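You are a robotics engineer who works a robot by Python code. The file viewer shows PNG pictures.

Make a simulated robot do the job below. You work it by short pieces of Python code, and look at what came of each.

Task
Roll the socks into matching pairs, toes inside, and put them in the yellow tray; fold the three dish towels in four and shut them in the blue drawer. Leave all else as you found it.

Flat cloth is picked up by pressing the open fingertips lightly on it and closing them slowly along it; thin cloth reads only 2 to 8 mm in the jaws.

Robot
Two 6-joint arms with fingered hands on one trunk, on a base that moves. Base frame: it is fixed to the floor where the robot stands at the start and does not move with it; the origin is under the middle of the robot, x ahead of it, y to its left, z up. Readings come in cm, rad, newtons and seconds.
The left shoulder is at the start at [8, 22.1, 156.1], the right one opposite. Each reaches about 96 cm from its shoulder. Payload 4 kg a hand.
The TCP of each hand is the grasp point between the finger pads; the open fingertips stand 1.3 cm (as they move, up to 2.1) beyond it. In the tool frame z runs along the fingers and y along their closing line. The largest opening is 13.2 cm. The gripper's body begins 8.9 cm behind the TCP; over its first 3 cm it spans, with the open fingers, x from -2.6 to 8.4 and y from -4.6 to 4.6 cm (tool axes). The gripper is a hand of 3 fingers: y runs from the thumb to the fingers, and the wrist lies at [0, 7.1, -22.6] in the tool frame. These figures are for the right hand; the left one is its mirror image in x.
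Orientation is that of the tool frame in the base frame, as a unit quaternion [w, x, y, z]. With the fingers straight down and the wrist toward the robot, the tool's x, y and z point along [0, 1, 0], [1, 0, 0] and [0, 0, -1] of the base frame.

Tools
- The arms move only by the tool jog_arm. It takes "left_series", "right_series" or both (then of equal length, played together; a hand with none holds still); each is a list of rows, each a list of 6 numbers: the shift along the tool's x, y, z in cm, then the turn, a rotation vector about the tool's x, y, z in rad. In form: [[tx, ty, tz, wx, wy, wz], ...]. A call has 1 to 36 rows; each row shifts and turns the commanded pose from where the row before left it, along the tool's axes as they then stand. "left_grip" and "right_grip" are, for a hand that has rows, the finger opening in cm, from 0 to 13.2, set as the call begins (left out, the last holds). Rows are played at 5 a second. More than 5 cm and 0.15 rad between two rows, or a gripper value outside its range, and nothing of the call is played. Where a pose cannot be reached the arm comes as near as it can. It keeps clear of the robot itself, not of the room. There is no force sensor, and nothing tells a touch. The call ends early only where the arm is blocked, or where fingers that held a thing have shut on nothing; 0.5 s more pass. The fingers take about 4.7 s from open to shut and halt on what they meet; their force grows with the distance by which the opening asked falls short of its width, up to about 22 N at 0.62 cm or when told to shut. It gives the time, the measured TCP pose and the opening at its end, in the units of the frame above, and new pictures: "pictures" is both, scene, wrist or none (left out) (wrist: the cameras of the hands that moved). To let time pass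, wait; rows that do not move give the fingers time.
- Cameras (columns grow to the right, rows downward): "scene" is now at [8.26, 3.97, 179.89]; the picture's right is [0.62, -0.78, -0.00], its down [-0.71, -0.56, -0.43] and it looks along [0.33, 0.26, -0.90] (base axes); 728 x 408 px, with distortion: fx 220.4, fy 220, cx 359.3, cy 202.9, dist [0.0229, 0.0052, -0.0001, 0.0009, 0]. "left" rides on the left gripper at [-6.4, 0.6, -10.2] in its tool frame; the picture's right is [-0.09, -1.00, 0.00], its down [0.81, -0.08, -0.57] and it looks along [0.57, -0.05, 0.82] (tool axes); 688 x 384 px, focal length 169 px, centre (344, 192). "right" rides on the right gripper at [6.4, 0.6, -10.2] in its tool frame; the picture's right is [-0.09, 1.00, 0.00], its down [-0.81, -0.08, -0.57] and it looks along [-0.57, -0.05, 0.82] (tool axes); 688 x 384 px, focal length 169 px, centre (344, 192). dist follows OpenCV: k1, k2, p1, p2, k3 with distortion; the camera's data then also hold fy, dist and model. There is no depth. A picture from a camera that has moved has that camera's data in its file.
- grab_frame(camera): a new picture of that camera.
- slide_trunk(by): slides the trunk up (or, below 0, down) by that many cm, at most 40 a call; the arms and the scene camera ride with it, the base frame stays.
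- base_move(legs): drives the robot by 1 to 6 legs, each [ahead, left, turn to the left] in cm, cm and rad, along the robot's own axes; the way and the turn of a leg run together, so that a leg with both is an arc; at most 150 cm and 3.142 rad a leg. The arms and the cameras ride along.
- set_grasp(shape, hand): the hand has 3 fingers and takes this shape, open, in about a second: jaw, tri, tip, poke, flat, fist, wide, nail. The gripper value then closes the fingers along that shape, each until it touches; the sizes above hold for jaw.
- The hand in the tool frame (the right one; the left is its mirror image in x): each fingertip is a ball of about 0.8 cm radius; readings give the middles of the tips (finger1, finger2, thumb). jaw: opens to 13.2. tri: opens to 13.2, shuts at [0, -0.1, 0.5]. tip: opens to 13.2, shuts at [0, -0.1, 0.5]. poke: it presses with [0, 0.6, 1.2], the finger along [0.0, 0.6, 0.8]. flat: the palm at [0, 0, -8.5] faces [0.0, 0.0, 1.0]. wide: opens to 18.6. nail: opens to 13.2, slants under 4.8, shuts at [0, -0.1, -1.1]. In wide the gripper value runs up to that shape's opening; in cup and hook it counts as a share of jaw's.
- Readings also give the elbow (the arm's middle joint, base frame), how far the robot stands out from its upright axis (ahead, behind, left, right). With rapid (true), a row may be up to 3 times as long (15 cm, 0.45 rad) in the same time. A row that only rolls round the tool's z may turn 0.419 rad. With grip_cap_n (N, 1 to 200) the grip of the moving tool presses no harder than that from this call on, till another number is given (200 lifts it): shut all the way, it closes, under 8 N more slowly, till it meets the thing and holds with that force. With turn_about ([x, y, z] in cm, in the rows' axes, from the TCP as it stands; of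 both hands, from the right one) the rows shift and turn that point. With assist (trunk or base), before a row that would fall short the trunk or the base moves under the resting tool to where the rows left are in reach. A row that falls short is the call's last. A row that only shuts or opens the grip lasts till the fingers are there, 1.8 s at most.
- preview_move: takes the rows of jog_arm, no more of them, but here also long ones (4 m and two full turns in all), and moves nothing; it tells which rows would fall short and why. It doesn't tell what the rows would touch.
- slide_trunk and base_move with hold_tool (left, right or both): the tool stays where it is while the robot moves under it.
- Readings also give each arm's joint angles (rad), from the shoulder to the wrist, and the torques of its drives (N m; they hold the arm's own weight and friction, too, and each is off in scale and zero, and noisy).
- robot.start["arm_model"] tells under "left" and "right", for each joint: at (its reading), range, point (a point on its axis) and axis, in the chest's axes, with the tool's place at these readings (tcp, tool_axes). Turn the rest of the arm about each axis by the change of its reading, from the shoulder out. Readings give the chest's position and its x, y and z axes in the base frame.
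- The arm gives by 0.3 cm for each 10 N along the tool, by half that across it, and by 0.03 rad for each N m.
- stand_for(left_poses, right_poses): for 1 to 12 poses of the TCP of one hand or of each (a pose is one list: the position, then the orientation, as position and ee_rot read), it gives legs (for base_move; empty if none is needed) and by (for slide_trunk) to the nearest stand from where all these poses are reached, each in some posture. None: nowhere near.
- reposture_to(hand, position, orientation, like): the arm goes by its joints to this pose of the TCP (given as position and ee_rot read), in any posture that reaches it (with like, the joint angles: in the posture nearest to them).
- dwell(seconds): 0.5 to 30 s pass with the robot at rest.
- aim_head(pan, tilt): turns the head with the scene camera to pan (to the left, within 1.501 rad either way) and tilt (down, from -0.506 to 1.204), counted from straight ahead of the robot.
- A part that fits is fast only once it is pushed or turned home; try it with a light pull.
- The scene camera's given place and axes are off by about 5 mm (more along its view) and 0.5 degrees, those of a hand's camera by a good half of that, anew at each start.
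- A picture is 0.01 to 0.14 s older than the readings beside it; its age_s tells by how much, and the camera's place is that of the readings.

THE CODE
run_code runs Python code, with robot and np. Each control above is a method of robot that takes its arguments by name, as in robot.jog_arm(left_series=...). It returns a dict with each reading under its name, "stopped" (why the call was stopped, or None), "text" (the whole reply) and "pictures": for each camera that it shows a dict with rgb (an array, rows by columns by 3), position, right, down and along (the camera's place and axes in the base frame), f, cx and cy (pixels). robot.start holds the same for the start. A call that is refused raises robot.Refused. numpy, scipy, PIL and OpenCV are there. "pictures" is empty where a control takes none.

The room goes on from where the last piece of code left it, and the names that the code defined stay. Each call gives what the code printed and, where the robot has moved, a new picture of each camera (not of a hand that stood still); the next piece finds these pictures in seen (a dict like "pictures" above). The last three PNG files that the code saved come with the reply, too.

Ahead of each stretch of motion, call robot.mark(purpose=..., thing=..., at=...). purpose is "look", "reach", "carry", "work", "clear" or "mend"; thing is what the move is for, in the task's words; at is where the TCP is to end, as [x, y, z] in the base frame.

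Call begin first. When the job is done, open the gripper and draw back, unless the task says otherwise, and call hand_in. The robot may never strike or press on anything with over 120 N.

Request:
begin()

```text
The code runs in /workdir/runs/start0.
clock: 0.0
left_position: [38.92, 29.97, 83.31]
left_ee_rot: [-0.001, 0.706, 0.708, -0.001]
left_opening: 13.18
left_shape: jaw
left_fingertips: [[-1.18, 7.45, 0.54], [1.25, 7.37, 0.5], [-0.06, -7.51, 0.36]]
left_joint angles: [0.204, 0.08, 0.0, 1.213, -0.141, -1.977, -0.213]
left_joint torques: [0.39, 10.18, 0.51, 5.62, -0.07, -0.59, 0.09]
left_elbow: [14.6, 23.5, 119.0]
right_position: [40.92, -7.3, 85.89]
right_ee_rot: [0.0, 0.707, 0.707, 0.0]
right_opening: 13.18
right_shape: jaw
right_fingertips: [[1.26, 7.39, 0.47], [-1.16, 7.38, 0.62], [-0.02, -7.47, 0.38]]
right_joint angles: [-0.354, 0.164, 0.0, 1.187, 0.25, -2.004, 0.382]
right_joint torques: [-1.06, 10.98, -0.37, 5.49, 0.17, -0.28, -0.06]
right_elbow: [17.3, -18.7, 119.7]
trunk travel left (down, up): [-81.3, 2.7]
robot x, y, heading: [0.02, -0.16, 0.004]
stands out: [54.0, 29.0, 35.0, 31.0]
chest position: [0.31, 0.08, 156.08]
chest axes: [[1.0, 0.0, -0.002], [0.0, 1.0, -0.0005], [0.002, 0.0005, 1.0]]
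head pan, tilt: [0.668, 1.129]
at 0 s; pictures: scene, right, left
```

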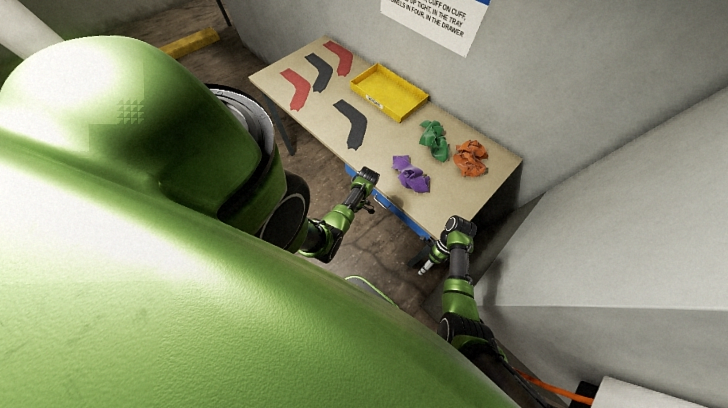

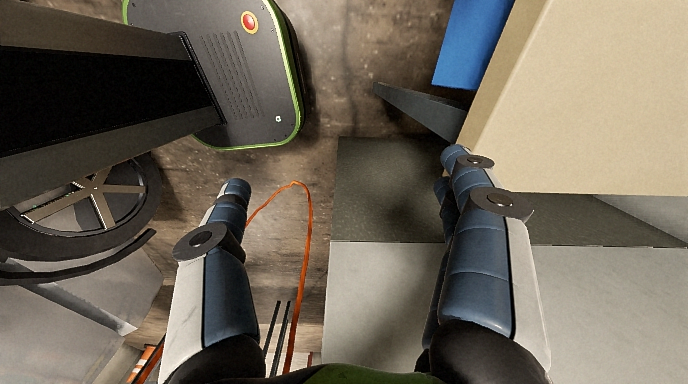

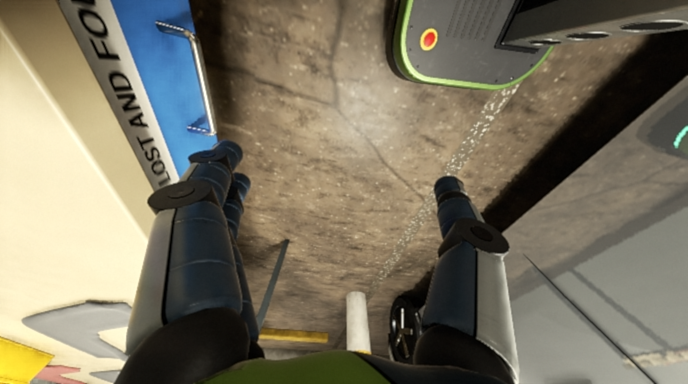

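```python
import json, pprint
from PIL import Image
s=robot.start
for k,v in s.items():
    if k not in('pictures','text'): print(k, v)
for k,p in s['pictures'].items():
    print(k,{a:(b if a!='rgb' else b.shape) for a,b in p.items()})
im=Image.fromarray(s['pictures']['scene']['rgb'])
im.crop((230,0,560,280)).resize((1320,1120),Image.LANCZOS).save('a.png')
print([m for m in dir(robot) if not m.startswith('_')])
```

```text
stopped None
clock 0.0
left_position [38.92, 29.97, 83.31]
left_ee_rot [-0.001, 0.706, 0.708, -0.001]
left_opening 13.18
left_shape jaw
left_fingertips [[-1.18, 7.45, 0.54], [1.25, 7.37, 0.5], [-0.06, -7.51, 0.36]]
left_joint angles [0.204, 0.08, 0.0, 1.213, -0.141, -1.977, -0.213]
left_joint torques [0.39, 10.18, 0.51, 5.62, -0.07, -0.59, 0.09]
left_elbow [14.6, 23.5, 119.0]
right_position [40.92, -7.3, 85.89]
right_ee_rot [0.0, 0.707, 0.707, 0.0]
right_opening 13.18
right_shape jaw
right_fingertips [[1.26, 7.39, 0.47], [-1.16, 7.38, 0.62], [-0.02, -7.47, 0.38]]
right_joint angles [-0.354, 0.164, 0.0, 1.187, 0.25, -2.004, 0.382]
right_joint torques [-1.06, 10.98, -0.37, 5.49, 0.17, -0.28, -0.06]
right_elbow [17.3, -18.7, 119.7]
trunk travel left (down, up) [-81.3, 2.7]
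robot x, y, heading [0.02, -0.16, 0.004]
stands out [54.0, 29.0, 35.0, 31.0]
chest position [0.31, 0.08, 156.08]
chest axes [[1.0, 0.0, -0.002], [0.0, 1.0, -0.0005], [0.002, 0.0005, 1.0]]
head pan, tilt [0.668, 1.129]
arm_model {'left': {'at': [0.20455, 0.08011, 0.0, 1.21265, -0.14172, -1.97693, -0.21241], 'range': [[-1.8675, 1.8675], [-1.15192, 2.16421], [0.0, 0.0], [0.03491, 2.56563], [-2.86234, 2.86234], [-2.00713, 2.00713], [-3.00197, 3.00197]], 'point': [[7.67, 22.0, 10.4], [7.69, 22.0, 0.04], [8.59, 22.19, -11.17], [14.41, 23.4, -37.02], [23.7, 25.33, -43.65], [45.61, 29.87, -49.99], [41.13, 29.87, -55.36]], 'axis': [[-0.002, -0.0005, 1.0], [0.2031, -0.9792, -0.0001], [0.0, 0.0, 0.0], [0.2031, -0.9792, -0.0001], [-0.9421, -0.1954, 0.2724], [0.1634, -0.9771, -0.136], [0.6411, 0.0004, 0.7674]], 'slides': [False, False, False, False, False, False, False], 'tcp': [38.59, 29.88, -72.57], 'tool_axes': [[-0.0016, 1.0, 0.0008], [1.0, 0.0016, 0.0022], [0.0022, 0.0008, -1.0]]}, 'right': {'at': [-0.3543, 0.16406, 0.0, 1.18682, 0.24871, -2.00364, 0.3824], 'range': [[-1.8675, 1.8675], [-1.15192, 2.16421], [0.0, 0.0], [0.03491, 2.56563], [-2.86234, 2.86234], [-2.00713, 2.00713], [-3.00197, 3.00197]], 'point': [[7.67, -22.17, 10.38], [7.69, -22.16, 0.02], [9.44, -21.52, -11.08], [17.02, -18.72, -36.34], [26.27, -15.3, -42.41], [47.57, -7.42, -47.44], [43.09, -7.41, -52.82]], 'axis': [[0.002, 0.0005, -1.0], [0.3469, -0.9379, 0.0002], [0.0, 0.0, 0.0], [0.3469, -0.9379, 0.0002], [0.9157, 0.3387, -0.2163], [0.2863, -0.9275, -0.2402], [-0.6401, 0.0013, -0.7683]], 'slides': [False, False, False, False, False, False, False], 'tcp': [40.58, -7.39, -70.03], 'tool_axes': [[0.0004, 1.0, 0.0014], [1.0, -0.0004, 0.0035], [0.0035, 0.0014, -1.0]]}}
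scene {'position': array([  8.26,   3.97, 179.89]), 'right': array([ 0.6196, -0.7849, -0.0008]), 'down': array([-0.7104, -0.5604, -0.4257]), 'along': array([ 0.3337,  0.2644, -0.9049]), 'f': 220.4, 'cx': 359.3, 'cy': 202.9, 'fy': 220.0, 'dist': array([ 0.0229,  0.0052, -0.0001,  0.0009,  0.    ]), 'model': 'radial', 'age_s': 0.053, 'rgb': (408, 728, 3)}
right {'position': array([41.56, -0.92, 96.09]), 'right': array([ 9.957e-01, -9.350e-02, -8.000e-04]), 'down': array([-0.0761, -0.8154,  0.574 ]), 'along': array([-0.0543, -0.5714, -0.8189]), 'f': 169.3, 'cx': 344.0, 'cy': 192.0, 'age_s': 0.031, 'rgb': (384, 688, 3)}
left {'position': array([39.52, 23.49, 93.46]), 'right': array([-0.9955, -0.0939,  0.0017]), 'down': array([-0.0758,  0.8139,  0.5759]), 'along': array([-0.0555,  0.5732, -0.8175]), 'f': 169.3, 'cx': 344.0, 'cy': 192.0, 'age_s': 0.039, 'rgb': (384, 688, 3)}
['Refused', 'start']
at 0 s; pictures: a.png
```

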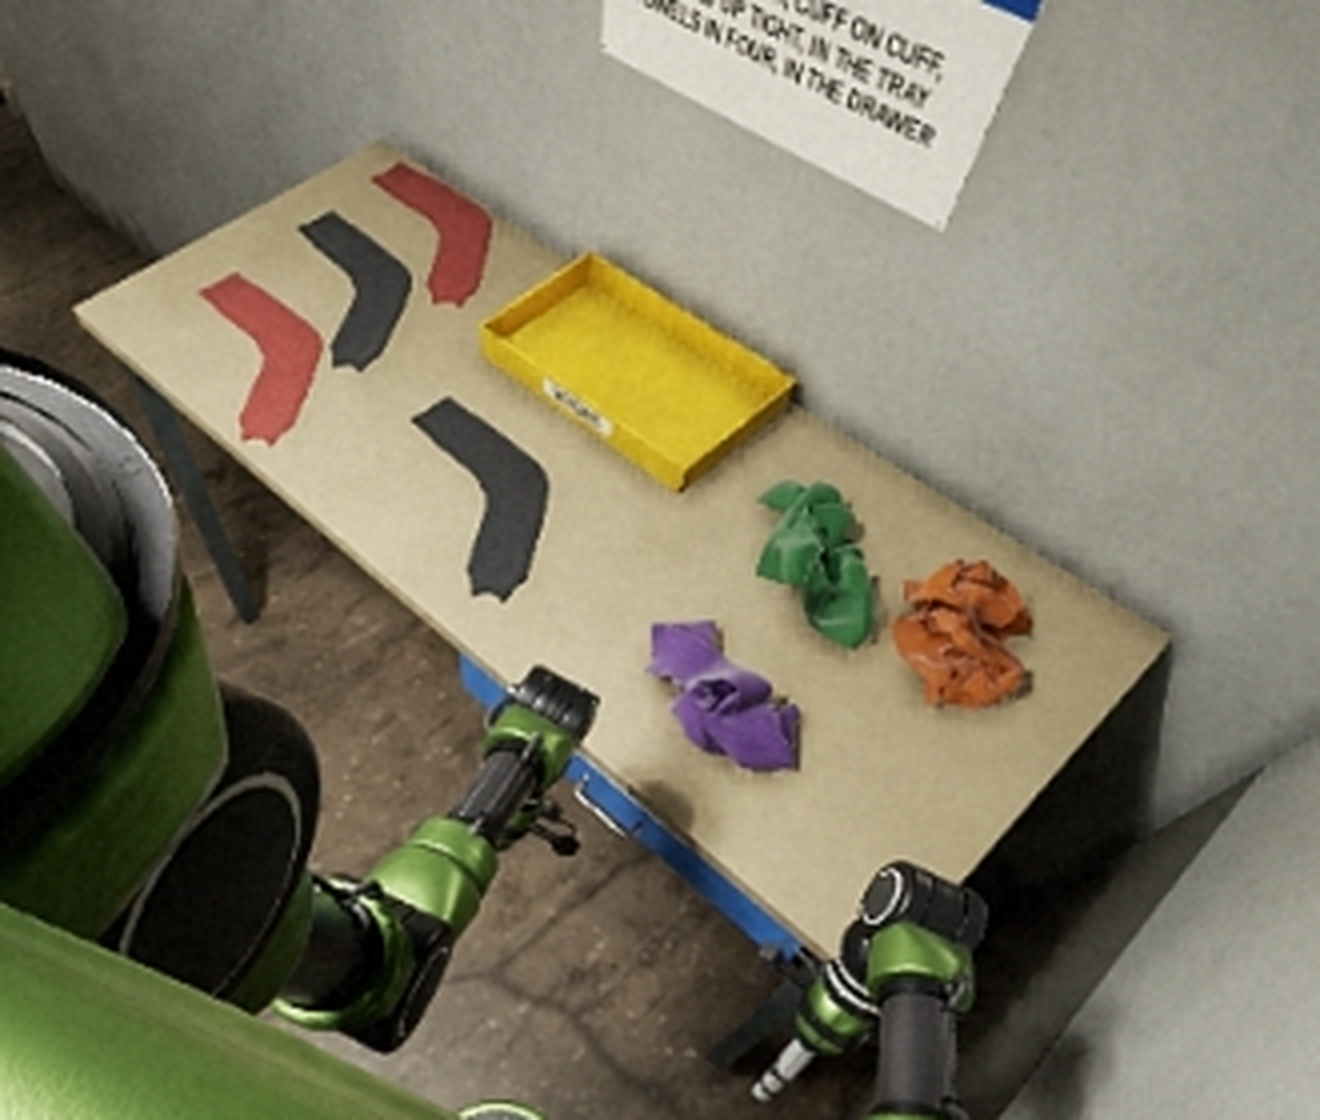

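```python
import cv2
from scipy.spatial.transform import Rotation as Rot
S0=dict(robot.start['pictures'])
def ray(p,u,v):
    if 'dist' in p and p['dist'] is not None:
        K=np.array([[p['f'],0,p['cx']],[0,p.get('fy',p['f']),p['cy']],[0,0,1]])
        x,y=cv2.undistortPoints(np.array([[[u,v]]],float),K,np.array(p['dist'],float))[0,0]
    else:
        x,y=(u-p['cx'])/p['f'],(v-p['cy'])/p['f']
    d=np.array(p['right'])*x+np.array(p['down'])*y+np.array(p['along'])
    return np.array(p['position'],float),d/np.linalg.norm(d)
def onz(p,u,v,z):
    o,d=ray(p,u,v); return o+d*(z-o[2])/d[2]
def proj(p,P):
    P=np.atleast_2d(np.array(P,float))-np.array(p['position'])
    x=P@np.array(p['right']);y=P@np.array(p['down']);z=P@np.array(p['along'])
    x=x/z;y=y/z
    if 'dist' in p and p['dist'] is not None:
        k1,k2,p1,p2,k3=p['dist'];r2=x*x+y*y;c=1+k1*r2+k2*r2*r2+k3*r2**3
        x,y=x*c+2*p1*x*y+p2*(r2+2*x*x),y*c+p1*(r2+2*y*y)+2*p2*x*y
    return np.stack([p['cx']+p['f']*x,p['cy']+p.get('fy',p['f'])*y,z],1)
def tri(*obs):
    A=np.zeros((3,3));b=np.zeros(3);R=[]
    for p,u,v in obs:
        o,d=ray(p,u,v);M=np.eye(3)-np.outer(d,d);A+=M;b+=M@o;R.append((o,M))
    X=np.linalg.solve(A,b)
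    return X,[float(np.linalg.norm(M@(X-o))) for o,M in R]
def crop(p,box,k=4,name='a.png'):
    im=Image.fromarray(p['rgb']).crop(box);im=im.resize((im.width*k,im.height*k),Image.BICUBIC);im.save(name)
np.set_printoptions(precision=2,suppress=True)
robot.mark(purpose='look',thing='sign over the table',at=[38.9,30,83.3])
r=robot.aim_head(pan=0.45,tilt=0.65)
S1=r['pictures']['scene']
print({a:b for a,b in S1.items() if a!='rgb'})
crop(S1,(180,0,550,408),3)
```

```text
{'position': array([ 11.42,   4.01, 183.61]), 'right': array([ 0.44, -0.9 , -0.  ]), 'down': array([-0.55, -0.26, -0.8 ]), 'along': array([ 0.72,  0.35, -0.61]), 'f': 220.4, 'cx': 359.3, 'cy': 202.9, 'fy': 220.0, 'dist': array([ 0.02,  0.01, -0.  ,  0.  ,  0.  ]), 'model': 'radial', 'age_s': 0.035}
at 1 s; pictures: scene, a.png
```

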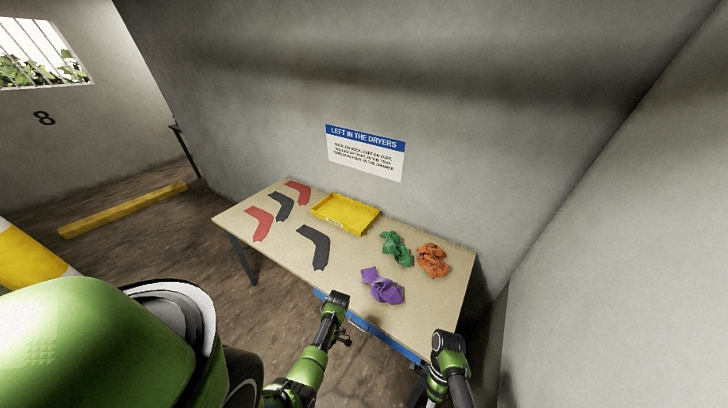

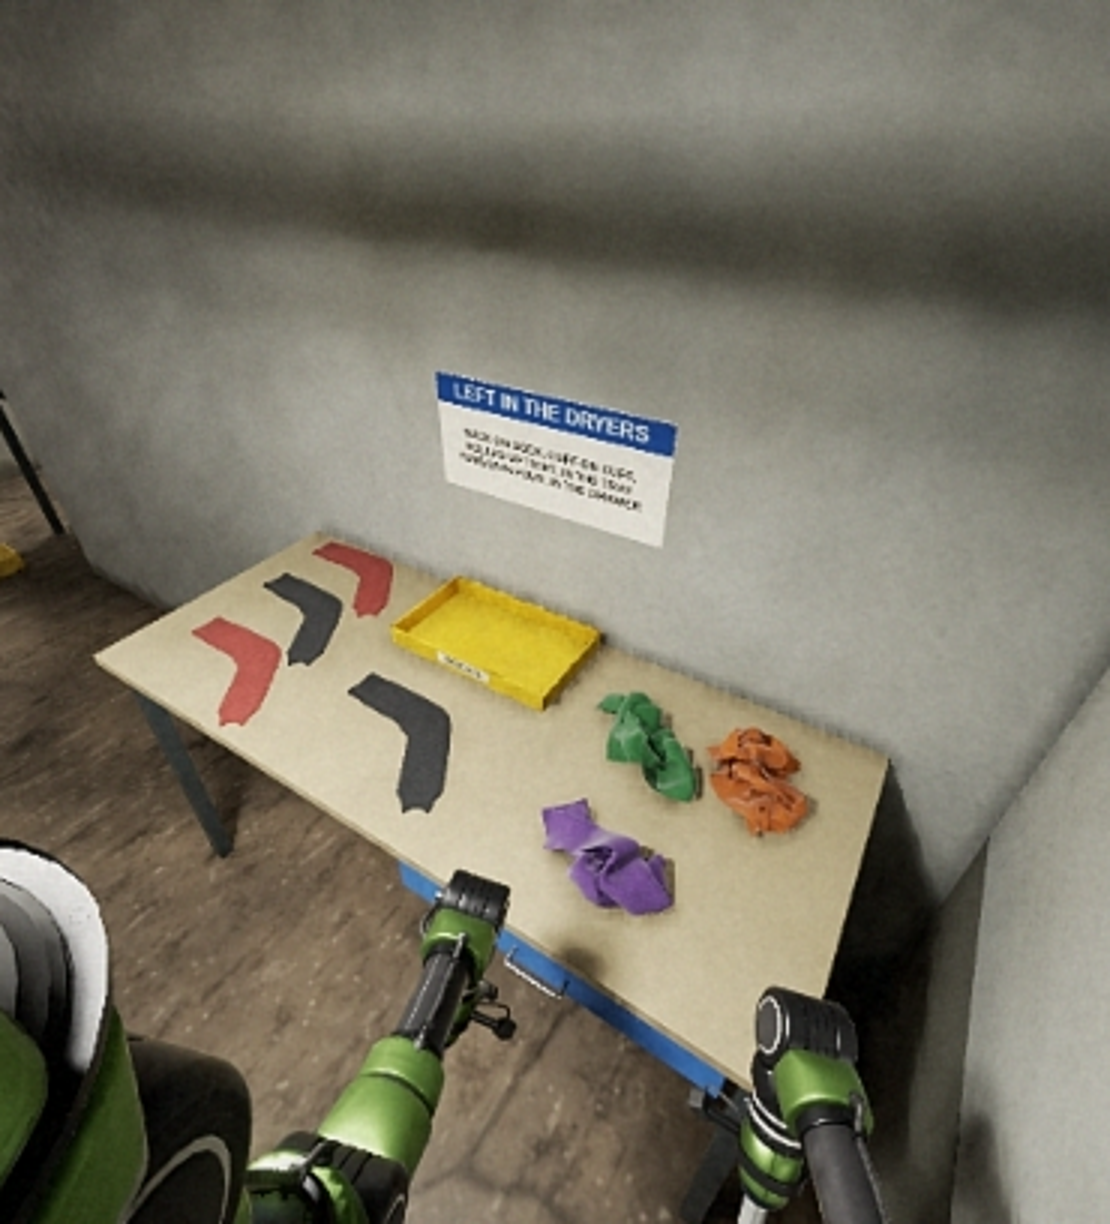

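```python
crop(S0['right'],(380,0,688,260),4,'a.png')
crop(S0['left'],(0,0,300,384),3,'b.png')
crop(S0['scene'],(330,140,490,290),7,'c.png')
for z in (70,74,78,82):
    print(z,[onz(S0['scene'],u,v,z).round(1) for u,v in [(248.7,77.5),(326,35.5),(522.5,159.5),(438,238.5)]])
```

```text
70 [array([ 78.7, 164. ,  70. ]), array([153.4, 154.4,  70. ]), array([131.5, -22.5,  70. ]), array([57.9, -7.9, 70. ])]
74 [array([ 76.1, 158.1,  74. ]), array([148.1, 148.9,  74. ]), array([127. , -21.6,  74. ]), array([56. , -7.4, 74. ])]
78 [array([ 73.5, 152.3,  78. ]), array([142.9, 143.4,  78. ]), array([122.5, -20.6,  78. ]), array([54.2, -7. , 78. ])]
82 [array([ 71. , 146.5,  82. ]), array([137.6, 138. ,  82. ]), array([118. , -19.6,  82. ]), array([52.4, -6.6, 82. ])]
at 1 s; pictures: a.png, b.png, c.png
```

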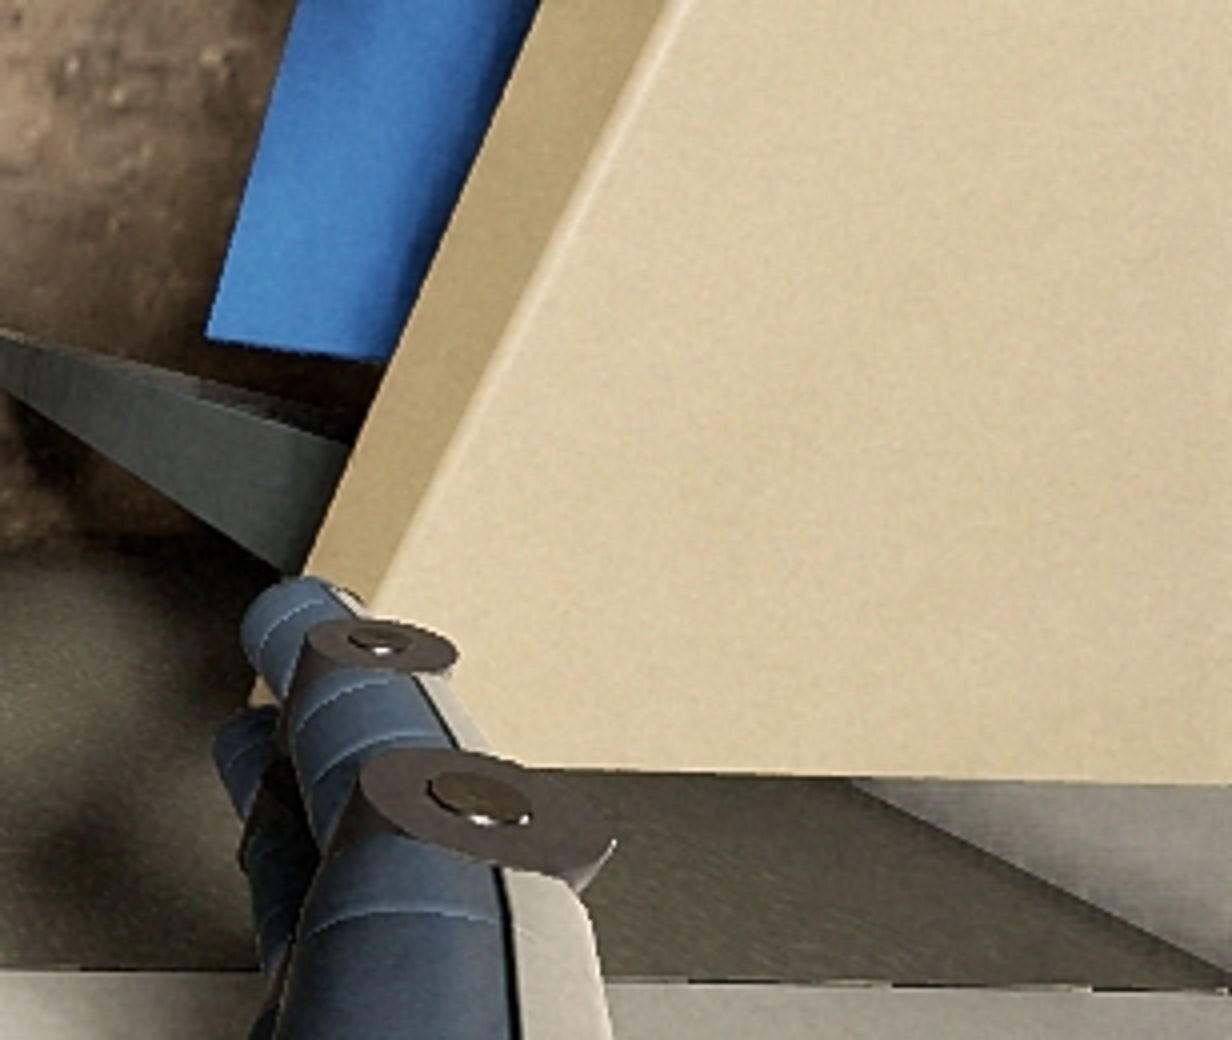

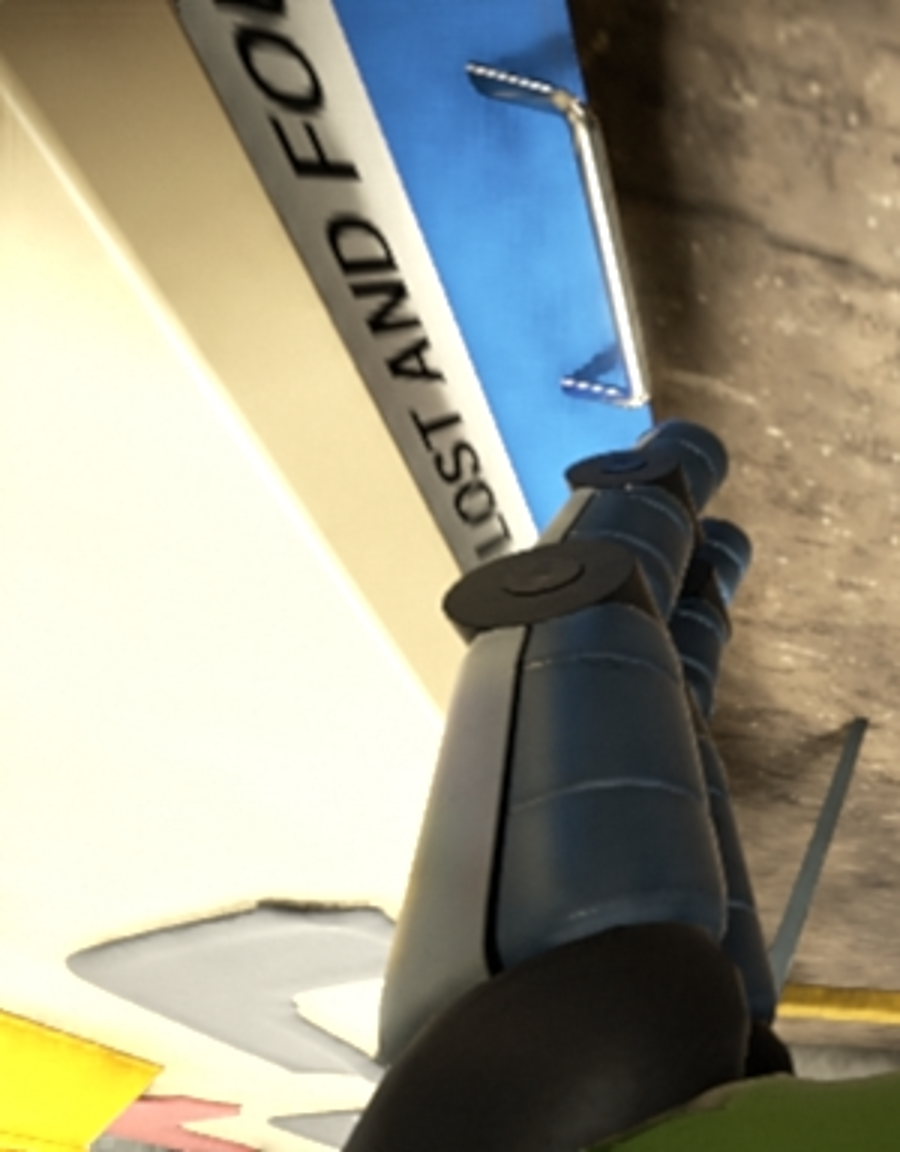

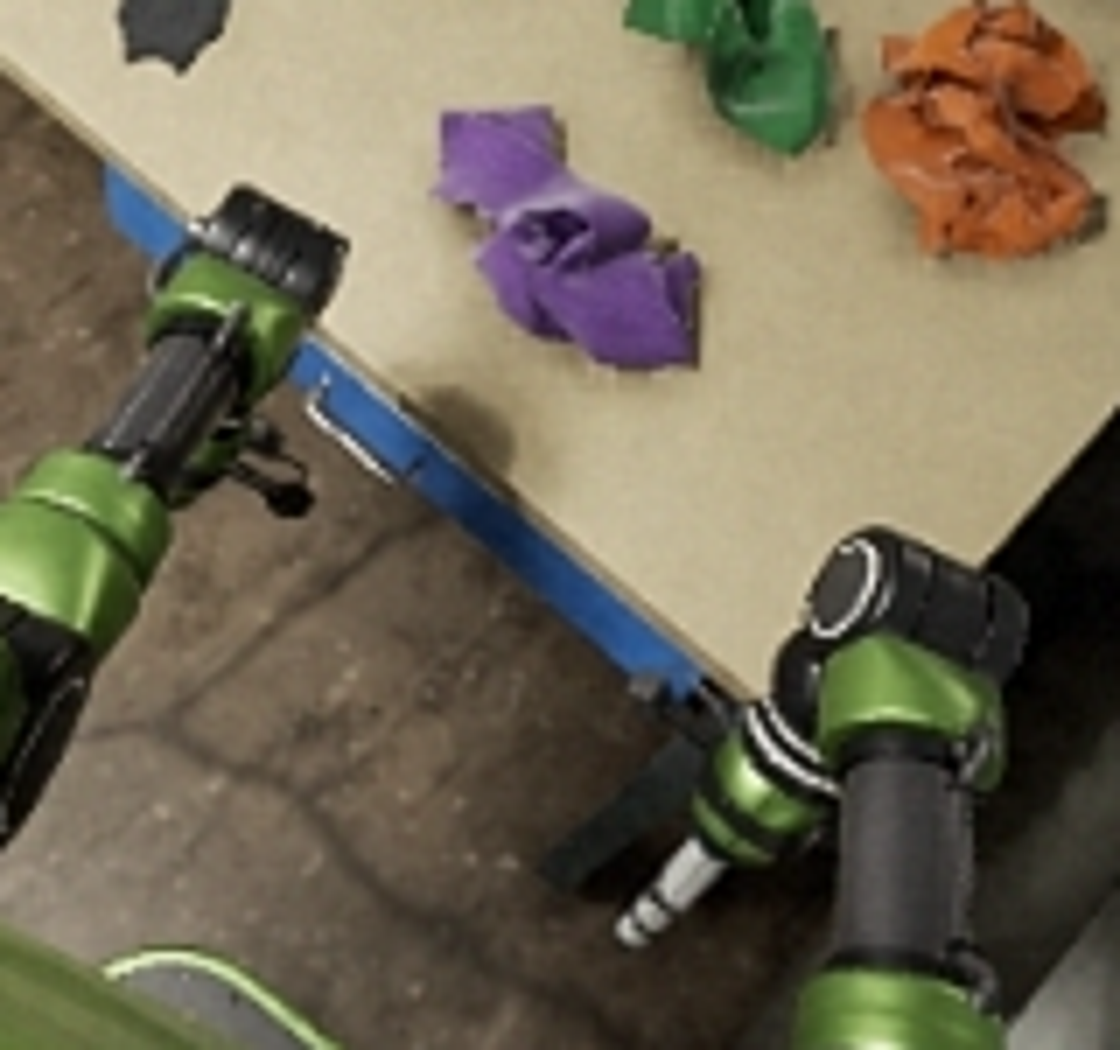

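```python
for z in (78,80,82,84,86):
    print(z)
    print(' scene front',[onz(S0['scene'],u,v,z)[:2].round(1) for u,v in [(248.7,77.5),(330+5/7,140+60/7),(330+745/7,140+690/7)]], 'right',[onz(S0['scene'],u,v,z)[:2].round(1) for u,v in [(522.5,159.5),(330+990/7,140+557/7)]])
    print(' R front',[onz(S0['right'],u,v,z)[:2].round(1) for u,v in [(552.5,0),(473.8,153.8)]],'right',[onz(S0['right'],u,v,z)[:2].round(1) for u,v in [(511.2,192),(688,196.2)]])
    print(' L front',[onz(S0['left'],u,v,z)[:2].round(1) for u,v in [(0,23),(146.7,241.7)]])
print(tri((S0['left'],640/3,400/3),(S0['scene'],330+310/7,140+403/7)))
print(tri((S0['left'],575/3,108/3),(S0['scene'],330+395/7,140+482/7)))
print('drawer corner',tri((S0['right'],380+207/4,338/4),(S0['scene'],330+678/7,140+700/7)))
```

```text
78
 scene front [array([ 73.5, 152.3]), array([62.9, 68.2]), array([53.8, -6.4])] right [array([122.5, -20.6]), array([ 72.7, -14.9])]
 R front [array([57.,  2.]), array([55.4, -9.7])] right [array([ 62.1, -15.6]), array([ 85.7, -18.5])]
 L front [array([62.1, 23. ]), array([65.2, 45.4])]
80
 scene front [array([ 72.2, 149.4]), array([61.8, 66.9]), array([52.9, -6.2])] right [array([120.3, -20.1]), array([ 71.5, -14.6])]
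 R front [array([55.3,  1.7]), array([53.9, -8.7])] right [array([ 59.8, -13.9]), array([ 80.8, -16.5])]
 L front [array([59.2, 23. ]), array([61.9, 42.6])]
82
 scene front [array([ 71. , 146.5]), array([60.7, 65.7]), array([52., -6.])] right [array([118. , -19.6]), array([ 70.2, -14.2])]
 R front [array([53.6,  1.4]), array([52.3, -7.7])] right [array([ 57.5, -12.3]), array([ 75.9, -14.6])]
 L front [array([56.3, 23.1]), array([58.6, 39.7])]
84
 scene front [array([ 69.7, 143.6]), array([59.6, 64.4]), array([51.1, -5.8])] right [array([115.8, -19.2]), array([ 68.9, -13.8])]
 R front [array([51.9,  1. ]), array([50.8, -6.8])] right [array([ 55.3, -10.7]), array([ 71.1, -12.6])]
 L front [array([53.4, 23.2]), array([55.3, 36.9])]
86
 scene front [array([ 68.4, 140.7]), array([58.6, 63.2]), array([50.2, -5.6])] right [array([113.6, -18.7]), array([ 67.7, -13.5])]
 R front [array([50.2,  0.7]), array([49.3, -5.8])] right [array([53. , -9.1]), array([ 66.2, -10.7])]
 L front [array([50.4, 23.2]), array([51.9, 34.1])]
(array([56.34, 31.61, 70.34]), [0.1413799726375463, 0.1413799726375474])
(array([54.49, 22.01, 71.33]), [0.05624034767690309, 0.05624034767688302])
drawer corner (array([72.93, -7.18, 23.32]), [0.019142896012587042, 0.019142896012596267])
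at 1 s; pictures: none, as the robot has not moved
```

```python
ZT=82.5
TH=-0.121
ex=np.array([np.cos(TH),np.sin(TH),0]);ey=np.array([-np.sin(TH),np.cos(TH),0]);ez=np.array([0,0,1.])
O=np.array([51.3,-11.6,ZT])
def T2B(a,b,h=0): return O+a*ex+b*ey+h*ez
def B2T(P): 
    d=np.array(P,float)-O; return np.array([d@ex,d@ey,d@ez]).T
from PIL import ImageDraw
def topview(p,a0,a1,b0,b1,k=8,h=0,name='a.png',grid=10,rgb=None,marks=()):
    # picture: up = away from robot (a), left = +b
    A=a1-(np.arange(int((a1-a0)*k))+.5)/k;B=b1-(np.arange(int((b1-b0)*k))+.5)/k
    BB,AA=np.meshgrid(B,A)
    P=O+AA.reshape(-1,1)*ex+BB.reshape(-1,1)*ey+h*ez
    uv=proj(p,P);uv[uv[:,2]<=0.5,:2]=-100
    src=p['rgb'] if rgb is None else rgb
    out=cv2.remap(src,uv[:,0].reshape(AA.shape).astype(np.float32),uv[:,1].reshape(AA.shape).astype(np.float32),cv2.INTER_CUBIC)
    if name is None: return out
    im=Image.fromarray(out);d=ImageDraw.Draw(im,'RGBA')
    if grid:
        for a in np.arange(np.ceil(a0/grid)*grid,a1,grid):
            y=(a1-a)*k;d.line([(0,y),(im.width,y)],fill=(0,255,255,80));d.text((2,y-11),f'{a:g}',fill=(255,0,0,255))
        for b in np.arange(np.ceil(b0/grid)*grid,b1,grid):
            x=(b1-b)*k;d.line([(x,0),(x,im.height)],fill=(0,255,255,80));d.text((x+2,2),f'{b:g}',fill=(255,0,0,255))
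    for m in marks:
        x=(b1-m[1])*k;y=(a1-m[0])*k;d.ellipse([x-3,y-3,x+3,y+3],fill=(255,255,0,255))
    im.save(name);return out
_=topview(S0['scene'],-10,75,-10,170,8)
```

```text
at 1 s; pictures: a.png
```

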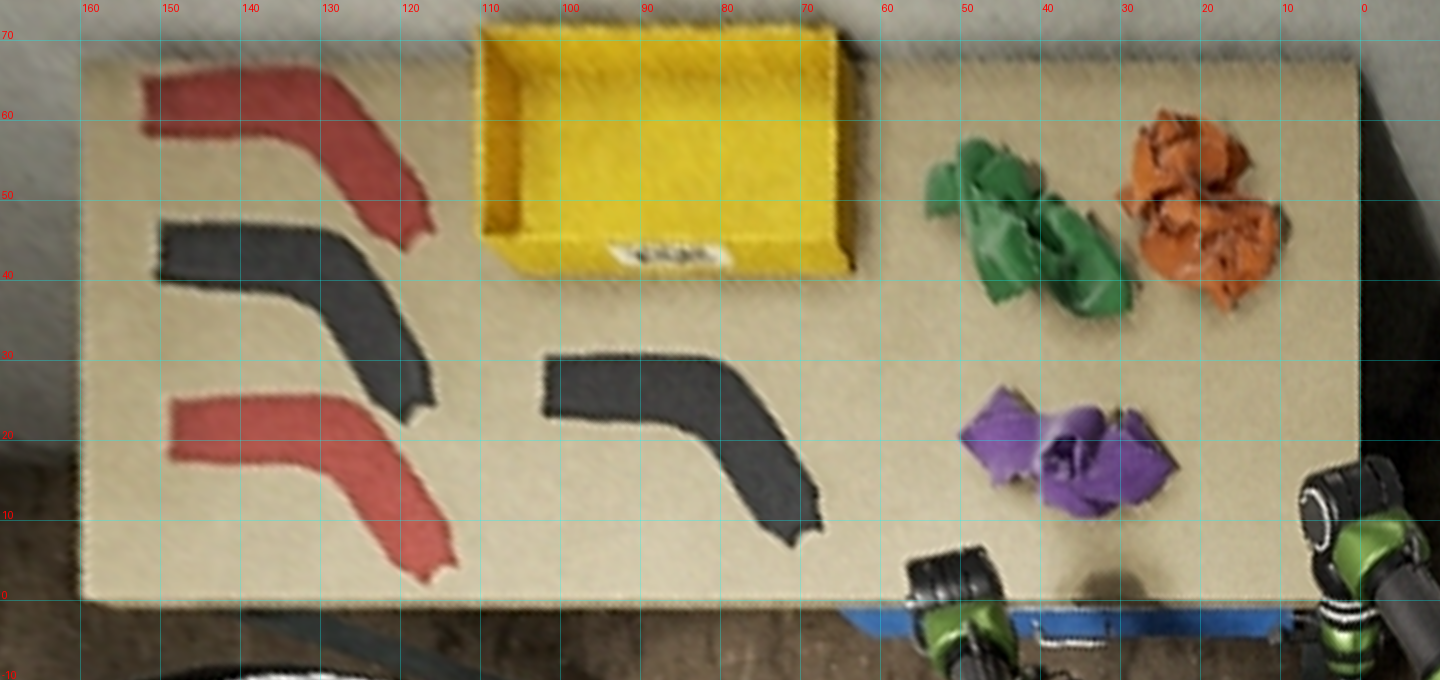

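```python
AM=robot.start['arm_model']
JI=[0,1,3,4,5,6]
def rod(a,t):
    a=np.array(a,float);a/=np.linalg.norm(a);K=np.array([[0,-a[2],a[1]],[a[2],0,-a[0]],[-a[1],a[0],0]])
    return np.eye(3)+np.sin(t)*K+(1-np.cos(t))*K@K
def fk(h,q,full=False):
    m=AM[h];R=np.eye(3);t=np.zeros(3);pts=[];axs=[]
    for i,j in enumerate(JI):
        p=np.array(m['point'][j]);a=np.array(m['axis'][j])
        pts.append(R@p+t);axs.append(R@a/np.linalg.norm(a))
        Rj=rod(a,q[i]-m['at'][j]);t=R@(p-Rj@p)+t;R=R@Rj
    P=R@np.array(m['tcp'])+t;Rt=R@np.array(m['tool_axes']).T
    return (P,Rt,np.array(pts),np.array(axs)) if full else (P,Rt)
LIM={h:np.array([AM[h]['range'][j] for j in JI]) for h in AM}
def ik(h,P,R,q0,it=40,lim=True):
    q=np.array(q0,float)
    for _ in range(it):
        p,r,pts,axs=fk(h,q,True)
        e=np.r_[(P-p)/30,Rot.from_matrix(R@r.T).as_rotvec()]
        if np.linalg.norm(e)<1e-4: break
        J=np.vstack([np.cross(axs,p-pts).T/30,axs.T])
        dq=J.T@np.linalg.solve(J@J.T+1e-4*np.eye(6),e)
        n=np.abs(dq).max()
        if n>0.4:dq*=0.4/n
        q=q+dq
        if lim:q=np.clip(q,LIM[h][:,0],LIM[h][:,1])
    p,r=fk(h,q)
    return q,np.linalg.norm(P-p),np.linalg.norm(Rot.from_matrix(R@r.T).as_rotvec())
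for h in ('left','right'):
    P,R,pts,axs=fk(h,np.zeros(6),True);print(h,P,'\n',R,'\n',pts,'\n',axs)
r=robot.preview_move(right_series=[[0,0,-10,0,0,0]]);print(r['text'])
```

```text
left [ 16.97  22.05 -93.46] 
 [[ 0.    0.76  0.64]
 [ 1.   -0.    0.  ]
 [ 0.    0.64 -0.76]] 
 [[  7.67  22.    10.4 ]
 [  7.69  22.     0.04]
 [ 11.56  22.02 -37.45]
 [  7.79  22.03 -48.39]
 [  7.84  22.04 -71.65]
 [  7.86  22.04 -78.64]] 
 [[-0. -0.  1.]
 [-0. -1. -0.]
 [-0. -1. -0.]
 [-0. -0.  1.]
 [-0. -1. -0.]
 [-0. -0.  1.]]
right [ 16.96 -22.12 -93.5 ] 
 [[ 0.    0.76  0.64]
 [ 1.   -0.    0.  ]
 [ 0.    0.64 -0.76]] 
 [[  7.67 -22.17  10.38]
 [  7.69 -22.16   0.02]
 [ 11.56 -22.14 -37.48]
 [  7.79 -22.14 -48.42]
 [  7.83 -22.12 -71.69]
 [  7.85 -22.12 -78.69]] 
 [[ 0.  0. -1.]
 [-0. -1. -0.]
 [-0. -1. -0.]
 [ 0.  0. -1.]
 [-0. -1. -0.]
 [ 0.  0. -1.]]
right hand would fall short: row 1 (row 1: joint 5 at its end (1 is at the shoulder); short by 9.7 cm and 0.0 rad; no clear posture reaches the last pose from here; it does with the base 30.0 cm ahead and 0.0 to the left; it does with the tool turned by [0.367, -0.367, 0.0] rad about the base axes; with assist the robot looks for a place from which the rows are in reach)
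right fingertips at the last pose, as now bent (base frame): [[48.2, -6.2, 95.4], [48.2, -8.6, 95.4], [33.3, -7.4, 95.5]]
at 1 s; pictures: scene
```

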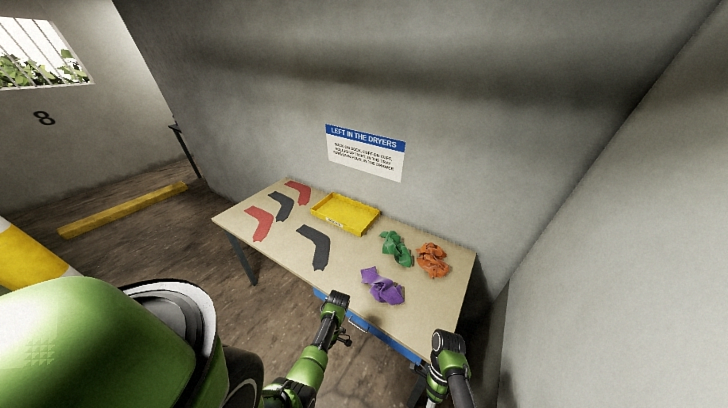

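```python
def Rdown(psi,pitch=0,roll=0):
    # tool y at yaw psi (base), z down; pitch about tool x, then roll about tool y
    y=np.array([np.cos(psi),np.sin(psi),0]);z=np.array([0,0,-1.]);x=np.cross(y,z)
    return np.stack([x,y,z],1)@rod([1,0,0],pitch)@rod([0,1,0],roll)
# analytic IK in chest frame
def _geo(h):
    P,R,pts,axs=fk(h,np.zeros(6),True)
    W=pts[4];return dict(S=pts[1],E=pts[2],W=W,wt=R.T@(W-P),R0=R,sg=1 if h=='left' else -1)
GEO={h:_geo(h) for h in('left','right')}
def ika(h,P,R):
    g=GEO[h];W=P+R@g['wt'];d=W-g['S'];out=[]
    u=g['E']-g['S'];v=g['W']-g['E'];L1=np.hypot(u[0],u[2]);L2=np.hypot(v[0],v[2]);a1=np.arctan2(u[0],-u[2]);a2=np.arctan2(v[0],-v[2])
    for back in (0,1):
        yaw=np.arctan2(d[1],d[0]);rr=np.hypot(d[0],d[1])
        if back: yaw=(yaw+2*np.pi)%(2*np.pi)-np.pi;rr=-rr
        D=np.hypot(rr,d[2]);c=(D*D-L1*L1-L2*L2)/(2*L1*L2)
        if abs(c)>1: continue
        be=np.arccos(c);q2=np.arctan2(rr,-d[2])-np.arctan2(L2*np.sin(be),L1+L2*np.cos(be))-a1;q4=be+a1-a2
        Ra=rod([0,0,1],yaw)@rod([0,-1,0],q2+q4)
        M=Ra.T@R@g['R0'].T  # = Rz(a) Ry(-q6) Rz(c)
        b=np.arccos(np.clip(M[2,2],-1,1));a=np.arctan2(M[1,2],M[0,2]);cc=np.arctan2(M[2,1],-M[2,0])
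        w=lambda x:(x+np.pi)%(2*np.pi)-np.pi
        for (aa,bb,c3) in((a,b,cc),(w(a+np.pi),-b,w(cc+np.pi))):
            out.append(np.array([yaw*g['sg'],q2,q4,aa*g['sg'],-bb,c3*g['sg']]))
    return out
def margin(h,q): return float(np.minimum(q-LIM[h][:,0],LIM[h][:,1]-q).min())
for h in('left','right'):
    q=np.array(AM[h]['at'])[JI];print(q,ika(h,*fk(h,q))[:2])
for H in (156,146,136,126):
  print('chest',H)
  for psi in (0,-45,-90,-135,180,135,90,45):
    line=''
    for y in (10,-20):
      for x in range(25,95,5):
        qs=[q for q in ika('right',np.array([x,y,83.5-H]),Rdown(np.radians(psi))) if margin('right',q)>0.03]
        line+='.' if not qs else ('n' if all(q[4]<0 for q in qs) else ('f' if all(q[4]>0 for q in qs) else 'b'))
      line+='  '
    print('%5d'%psi,line)
```

```text
[ 0.2   0.08  1.21 -0.14 -1.98 -0.21] [array([ 0.2 ,  0.08,  1.21, -0.14, -1.98, -0.21]), array([0.2 , 0.08, 1.21, 3.  , 1.98, 2.93])]
[-0.35  0.16  1.19  0.25 -2.    0.38] [array([-0.35,  0.16,  1.19,  0.25, -2.  ,  0.38]), array([-0.35,  0.16,  1.19, -2.89,  2.  , -2.76])]
chest 156
    0 bbbb..........  ....nn........  
  -45 bbbbb.........  bbbbbb........  
  -90 bbbbbb........  bbbbbbb.......  
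 -135 bn...nb.......  bbbbbbbb......  
  180 bbbbbbb.......  nnn...........  
  135 bbbbb.........  bbbbbbbb......  
   90 nbbb..........  bbbbbbb.......  
   45 nnn...........  bbbbbb........  
chest 146
    0 ....bb........  .......n......  
  -45 bbbbbbb.......  .......b......  
  -90 bbbbbbbb......  bbbbbbbbb.....  
 -135 nn...nnnb.....  bbbbbbbbbb....  
  180 bbbbbbbbb.....  nn............  
  135 bbbbbbb.......  bbbbbbbbbb....  
   90 ....bb........  bbbbbbbbb.....  
   45 ..............  .......b......  
chest 136
    0 ..............  ..............  
  -45 bbbbbbbb......  ..............  
  -90 bbbbbbbbb.....  bbbbbbbbbb....  
 -135 nn....nnnn....  bbbbbbbbbbb...  
  180 bbbbbbbbbb....  n.............  
  135 ..bbbbbbb.....  bbbbbbbbbbb...  
   90 .......b......  ....bbbbbb....  
   45 ..............  ..............  
chest 126
    0 ..............  ..............  
  -45 .......bb.....  ..............  
  -90 bbbbbbbbbb....  .......bbbb...  
 -135 nn....nnnnn...  ..bbbbbbbbbb..  
  180 bbbbbbbbbbb...  ..............  
  135 .....bbbbb....  ..bbbbbbbbbb..  
   90 ..............  ........bbb...  
   45 ..............  ..............
at 1 s; pictures: none, as the robot has not moved
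```

```python
from scipy.interpolate import PchipInterpolator
from scipy.spatial.transform import Slerp
rad=np.radians
ST=dict(robot.start);CMD={};TIPS=[];PIC={}
def q2R(q): return Rot.from_quat([q[1],q[2],q[3],q[0]]).as_matrix()
def R2q(R):
    x,y,z,w=Rot.from_matrix(R).as_quat();return [w,x,y,z]
def meas(h): return np.array(ST[h+'_position'],float),q2R(ST[h+'_ee_rot'])
def sync(*hs):
    for h in hs or('left','right'): CMD[h]=meas(h)
def upd(r):
    for k,v in r.items():
        if k not in('pictures','text'): ST[k]=v
    PIC.update(r.get('pictures') or {})
    for h in('left','right'):
        if h+'_fingertips' in r: TIPS.append((h,r.get(h+'_shape'),r[h+'_opening'],np.array(r[h+'_fingertips'])))
    if r.get('stopped'): print('STOPPED:',r['stopped'])
    return r
sync()
def chest(): return np.array(ST['chest position'],float),np.array(ST['chest axes'],float).T
def chest_at(a,b,H,yaw=0): 
    p=T2B(a,b);p[2]=H;return p,rod([0,0,1],TH+yaw)
def qnow(h): return np.array(ST[h+'_joint angles'],float)[JI]
def TP(a,b,hh,psi,pitch=0,roll=0):
    "pose in table frame; angles in degrees"
    return T2B(a,b,hh),Rdown(rad(psi)+TH,rad(pitch),rad(roll))
def follow(h,poses,ch=None,q0=None,verbose=True):
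    cp,cR=ch or chest();q=qnow(h) if q0 is None else np.array(q0);mm=9;ms=0;Q=[]
    for i,(P,R) in enumerate(poses):
        qs=ika(h,cR.T@(P-cp),cR.T@R)
        if not qs:
            if verbose:print(h,'out of reach at',i)
            return None
        qq=[q+(x-q+np.pi)%(2*np.pi)-np.pi for x in qs]
        qn=min(qq,key=lambda x:np.abs(x-q).sum());ms=max(ms,np.abs(qn-q).max());q=qn;Q.append(q)
    Q=np.array(Q);M=np.minimum(Q-LIM[h][:,0],LIM[h][:,1]-Q)
    if verbose: print(h,'n',len(Q),'margins',M.min(0),'maxstep %.2f'%ms,'end',Q[-1],'min|q6| %.2f'%np.abs(Q[:,4]).min())
    return Q
def plan(W,v=4.0,w=0.125,start=None,ease=True,lin=False,n=None):
    "W: {hand:[poses]} same number of waypoints. v,w per row (scalar or per segment)"
    hs=list(W);K=len(W[hs[0]]);full={h:[(start or CMD)[h]]+list(W[h]) for h in hs}
    v=np.broadcast_to(v,K);w=np.broadcast_to(w,K)
    c=np.array([max(max(np.linalg.norm(full[h][i+1][0]-full[h][i][0])/v[i],np.linalg.norm(Rot.from_matrix(full[h][i][1].T@full[h][i+1][1]).as_rotvec())/w[i]) for h in hs) for i in range(K)])
    c=np.maximum(c,1e-3);s=np.r_[0,np.cumsum(c)];N=n or max(1,int(np.ceil(s[-1]+(1 if ease and s[-1]>2 else 0))))
    while True:
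        st=np.ones(N)
        if ease and N>3: st[0]=st[-1]=0.5
        t=np.cumsum(st)/st.sum()*s[-1];t[-1]=s[-1];out={}
        for h in hs:
            Ps=np.array([p for p,_ in full[h]])
            if lin or K==1: PP=np.stack([np.interp(t,s,Ps[:,k]) for k in range(3)],1)
            else: PP=B2T(Ps);PP=PchipInterpolator(s,PP)(t);PP=O+PP@np.stack([ex,ey,ez])
            RR=Slerp(s,Rot.from_matrix([R for _,R in full[h]]))(np.clip(t,0,s[-1])).as_matrix()
            out[h]=list(zip(PP,RR))
        ok=all(max(np.linalg.norm(x[:3]) for x in rows(h,out[h],full[h][0]))<4.95 and max(np.linalg.norm(x[3:]) for x in rows(h,out[h],full[h][0]))<0.148 for h in hs)
        if ok: return out
        N+=1
def rows(h,poses,start=None):
    P0,R0=start or CMD[h];out=[]
    for P,R in poses:
        out.append([float(x) for x in np.r_[R0.T@(P-P0),Rot.from_matrix(R0.T@R).as_rotvec()]]);P0,R0=P,R
    return out
def show(hs=('left','right')):
    for h in hs:
        P,R=meas(h);e=P-CMD[h][0]
        print(h,'T',B2T(P),'err',e,'rot %.3f'%np.linalg.norm(Rot.from_matrix(CMD[h][1].T@R).as_rotvec()),'open',ST[h+'_opening'],'tips h',tipsT(h)[:,2])
def tipsT(h):
    P,R=meas(h);return B2T(P+np.array(ST[h+'_fingertips'])@R.T)
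def play(pl,grip=None,check=True,pictures=None,quiet=False,**kw):
    hs=list(pl);N=len(pl[hs[0]])
    if check:
        for h in hs:
            Q=follow(h,pl[h],verbose=False)
            if Q is None or np.minimum(Q-LIM[h][:,0],LIM[h][:,1]-Q).min()<-0.004:
                follow(h,pl[h]);raise RuntimeError('path not reachable '+h)
    for i in range(0,N,36):
        a=dict(kw)
        for h in hs:
            a[h+'_series']=rows(h,pl[h][i:i+36])
            if grip and h in grip and i==0:a[h+'_grip']=float(grip[h])
        if pictures and i+36>=N:a['pictures']=pictures
        r=upd(robot.jog_arm(**a))
        if r.get('stopped'):
            print(r['text']);sync(*hs);raise RuntimeError('stopped')
        for h in hs:CMD[h]=pl[h][min(i+35,N-1)]
    if not quiet:show(hs)
    return r
def go(W,grip=None,v=4.0,w=0.125,lin=False,n=None,**kw): return play(plan(W,v,w,lin=lin,n=n),grip,**kw)
def mark(purpose,thing,P): robot.mark(purpose=purpose,thing=thing,at=[float(x) for x in (P[0] if isinstance(P,tuple) else P)])
print('robot in table frame',B2T([0,0,0]))
W0={'left':[(np.array([38,34,98.]),Rdown(rad(55))),(np.array([42,38,112.]),Rdown(rad(115)))],
    'right':[(np.array([38,-9,99.]),Rdown(rad(-65))),(np.array([38,-14,112.]),Rdown(rad(-135)))]}
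pl=plan(W0)
for h in pl: Q=follow(h,pl[h]);print(Q[::3])
def sols(h,pose,ch):
    cp,cR=ch;return [q.round(2) for q in ika(h,cR.T@(pose[0]-cp),cR.T@pose[1]) if margin(h,q)>0.02]
for H in(146,141,136):
  ch=chest_at(-22,111,H);print(H)
  for h,p in[('left',TP(43.5,146,1.5,90)),('left',TP(27,98,1.5,90)),('left',TP(27,98,12,90)),('right',TP(27,120.5,1.5,-150)),('right',TP(11.5,72,1.5,-148)),('right',TP(11.5,72,12,-148))]:print(h,sols(h,p,ch))
print([onz(S0['right'],u,v,z) for u,v in[(190,35),(225,120),(300,110),(268,0)] for z in (20,30)])
```

```text
robot in table frame [-52.33   5.32 -82.5 ]
left n 20 margins [ 1.24  1.16  0.52  2.03 -0.33  1.16] maxstep 0.13 end [ 0.62  0.1   2.05  0.83 -2.11  1.84] min|q6| 2.01
[[ 0.22  0.08  1.24 -0.12 -2.01 -0.18]
 [ 0.32  0.03  1.44  0.04 -2.17  0.06]
 [ 0.41  0.01  1.61  0.24 -2.28  0.37]
 [ 0.49  0.01  1.75  0.45 -2.33  0.73]
 [ 0.56  0.02  1.86  0.65 -2.31  1.1 ]
 [ 0.6   0.05  1.96  0.78 -2.24  1.46]
 [ 0.62  0.09  2.04  0.83 -2.13  1.79]]
right n 20 margins [ 1.52  0.91  0.16  2.14 -0.03  0.4 ] maxstep 0.13 end [-0.12 -0.24  2.4   0.41 -1.57  2.6 ] min|q6| 1.57
[[-0.35  0.15  1.22  0.29 -2.01  0.44]
 [-0.29  0.04  1.48  0.5  -2.03  0.84]
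 [-0.24 -0.05  1.71  0.65 -1.97  1.21]
 [-0.19 -0.12  1.91  0.72 -1.86  1.56]
 [-0.16 -0.19  2.09  0.7  -1.74  1.89]
 [-0.13 -0.23  2.25  0.61 -1.63  2.21]
 [-0.12 -0.25  2.38  0.44 -1.57  2.55]]
146
left []
left [array([-0.59,  0.33,  1.19,  0.62, -1.16,  2.02]), array([-0.59,  0.33,  1.19, -2.52,  1.16, -1.12])]
left [array([-0.59,  0.33,  1.5 ,  0.57, -1.42,  2.2 ]), array([-0.59,  0.33,  1.5 , -2.57,  1.42, -0.94])]
right [array([-0.67,  0.19,  1.39, -0.12, -0.89, -2.95])]
right [array([ 0.8 , -0.26,  1.87,  0.69, -1.47,  1.76]), array([ 0.8 , -0.26,  1.87, -2.46,  1.47, -1.38])]
right [array([ 0.8 , -0.23,  2.16,  0.69, -1.71,  1.96]), array([ 0.8 , -0.23,  2.16, -2.45,  1.71, -1.19])]
141
left [array([ 0.33,  0.74,  0.67,  0.66, -1.65,  1.21]), array([ 0.33,  0.74,  0.67, -2.48,  1.65, -1.93])]
left [array([-0.59,  0.32,  1.36,  0.59, -1.29,  2.11]), array([-0.59,  0.32,  1.36, -2.55,  1.29, -1.03])]
left [array([-0.59,  0.36,  1.6 ,  0.56, -1.53,  2.27]), array([-0.59,  0.36,  1.6 , -2.58,  1.53, -0.87])]
right [array([-0.67,  0.18,  1.54, -0.11, -1.04, -2.97])]
right [array([ 0.8 , -0.26,  2.02,  0.68, -1.59,  1.85]), array([ 0.8 , -0.26,  2.02, -2.46,  1.59, -1.29])]
right [array([ 0.8 , -0.18,  2.27,  0.71, -1.84,  2.06]), array([ 0.8 , -0.18,  2.27, -2.43,  1.84, -1.08])]
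136
left [array([ 0.33,  0.69,  0.9 ,  0.68, -1.8 ,  1.32]), array([ 0.33,  0.69,  0.9 , -2.47,  1.8 , -1.82])]
left [array([-0.59,  0.33,  1.49,  0.57, -1.41,  2.19]), array([-0.59,  0.33,  1.49, -2.57,  1.41, -0.95])]
left [array([-0.59,  0.41,  1.69,  0.56, -1.64,  2.34]), array([-0.59,  0.41,  1.69, -2.58,  1.64, -0.8 ])]
right []
right [array([ 0.8 , -0.23,  2.15,  0.69, -1.7 ,  1.95]), array([ 0.8 , -0.23,  2.15, -2.45,  1.7 , -1.2 ])]
right [array([ 0.8 , -0.11,  2.37,  0.75, -1.96,  2.18]), array([ 0.8 , -0.11,  2.37, -2.39,  1.96, -0.96])]
[array([-8.55, 14.28, 20.  ]), array([-1.97, 12.28, 30.  ]), array([-10.13, -12.3 ,  20.  ]), array([ -3.34, -10.8 ,  30.  ]), array([ 22.4 , -11.48,  20.  ]), array([ 24.91, -10.09,  30.  ]), array([20.07, 19.55, 20.  ]), array([22.9 , 16.86, 30.  ])]
at 1 s; pictures: none, as the robot has not moved
```

```python
for nm,p,u,v in[('pillar',S0['left'],357,294),('wheel',S0['left'],400,345),('wheel',S0['left'],395,305),('car',S0['left'],500,225),('car',S0['left'],688,40),('stop',S0['left'],325,338),('leg',S0['left'],287,241),('leg',S1,254,285),('stop',S1,60,238),('stop',S1,185,190),('pil',S1,80,275),('rwheel',S0['right'],160,170),('rwall',S0['right'],337,138),('rleg',S0['right'],375,90)]:
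    print(nm,B2T(onz(p,u,v,0))[:2])
def planj(W,v=4.0,w=0.125,ch=None):
    "joint-space path to poses (list per hand), nearest branch"
    cp,cR=ch or chest();out={}
    for h,ps in W.items():
        Q=[qnow(h)]
        for P,R in [CMD[h]]+list(ps):
            qs=[q for q in ika(h,cR.T@(P-cp),cR.T@R) if margin(h,q)>-0.01]
            Q.append(min(qs,key=lambda x:np.abs(x-Q[-1]).sum()))
        Q=np.array(Q[1:]);t=np.linspace(0,len(Q)-1,12*(len(Q)-1)+1)[1:]
        QQ=PchipInterpolator(np.arange(len(Q)),Q)(t) if len(Q)>2 else Q[0]+np.outer(t,Q[1]-Q[0])
        L=[]
        for q in QQ:
            P,R=fk(h,q);U,_,Vt=np.linalg.svd(R);L.append((cp+cR@P,cR@U@Vt))
        L[-1]=ps[-1];out[h]=L
    return plan(out,v,w,lin=True)
W0={'left':[(np.array([44,32,113.]),Rdown(rad(105),rad(0)))],
    'right':[(np.array([38,-24,113.]),Rdown(rad(-130)))]}
pl=planj(W0)
for h in pl:
    Q=follow(h,pl[h])
    for P,R in pl[h][::2]: print(P,B2T(P+R@np.array([0,7.4,1.3])),B2T(P+R@np.array([0,-7.4,1.3])))
ch=chest_at(-22,128,141)
for h,p in[('left',TP(43.5,146,1.5,90)),('right',TP(27,120.5,1.5,-150))]:print(h,sols(h,p,ch))
```

```text
pillar [-76.29 237.49]
wheel [-206.39  415.98]
wheel [-131.37  256.19]
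car [-156.48  102.66]
car [-153.09   -7.9 ]
stop [-63.75 404.61]
leg [  6.22 157.57]
leg [  3.96 155.21]
stop [-69.3  381.94]
stop [ 48.72 373.58]
pil [-73.37 300.18]
rwheel [-126.62  -44.09]
rwall [-14.18 -20.67]
rleg [4.25 3.19]
Traceback (most recent call last):
  File "code9", line 20, in <module>
    pl=planj(W0)
  File "code9", line 10, in planj
    Q.append(min(qs,key=lambda x:np.abs(x-Q[-1]).sum()))
             ~~~^^^^^^^^^^^^^^^^^^^^^^^^^^^^^^^^^^^^^^^
ValueError: min() iterable argument is empty
at 1 s; pictures: none, as the robot has not moved
```

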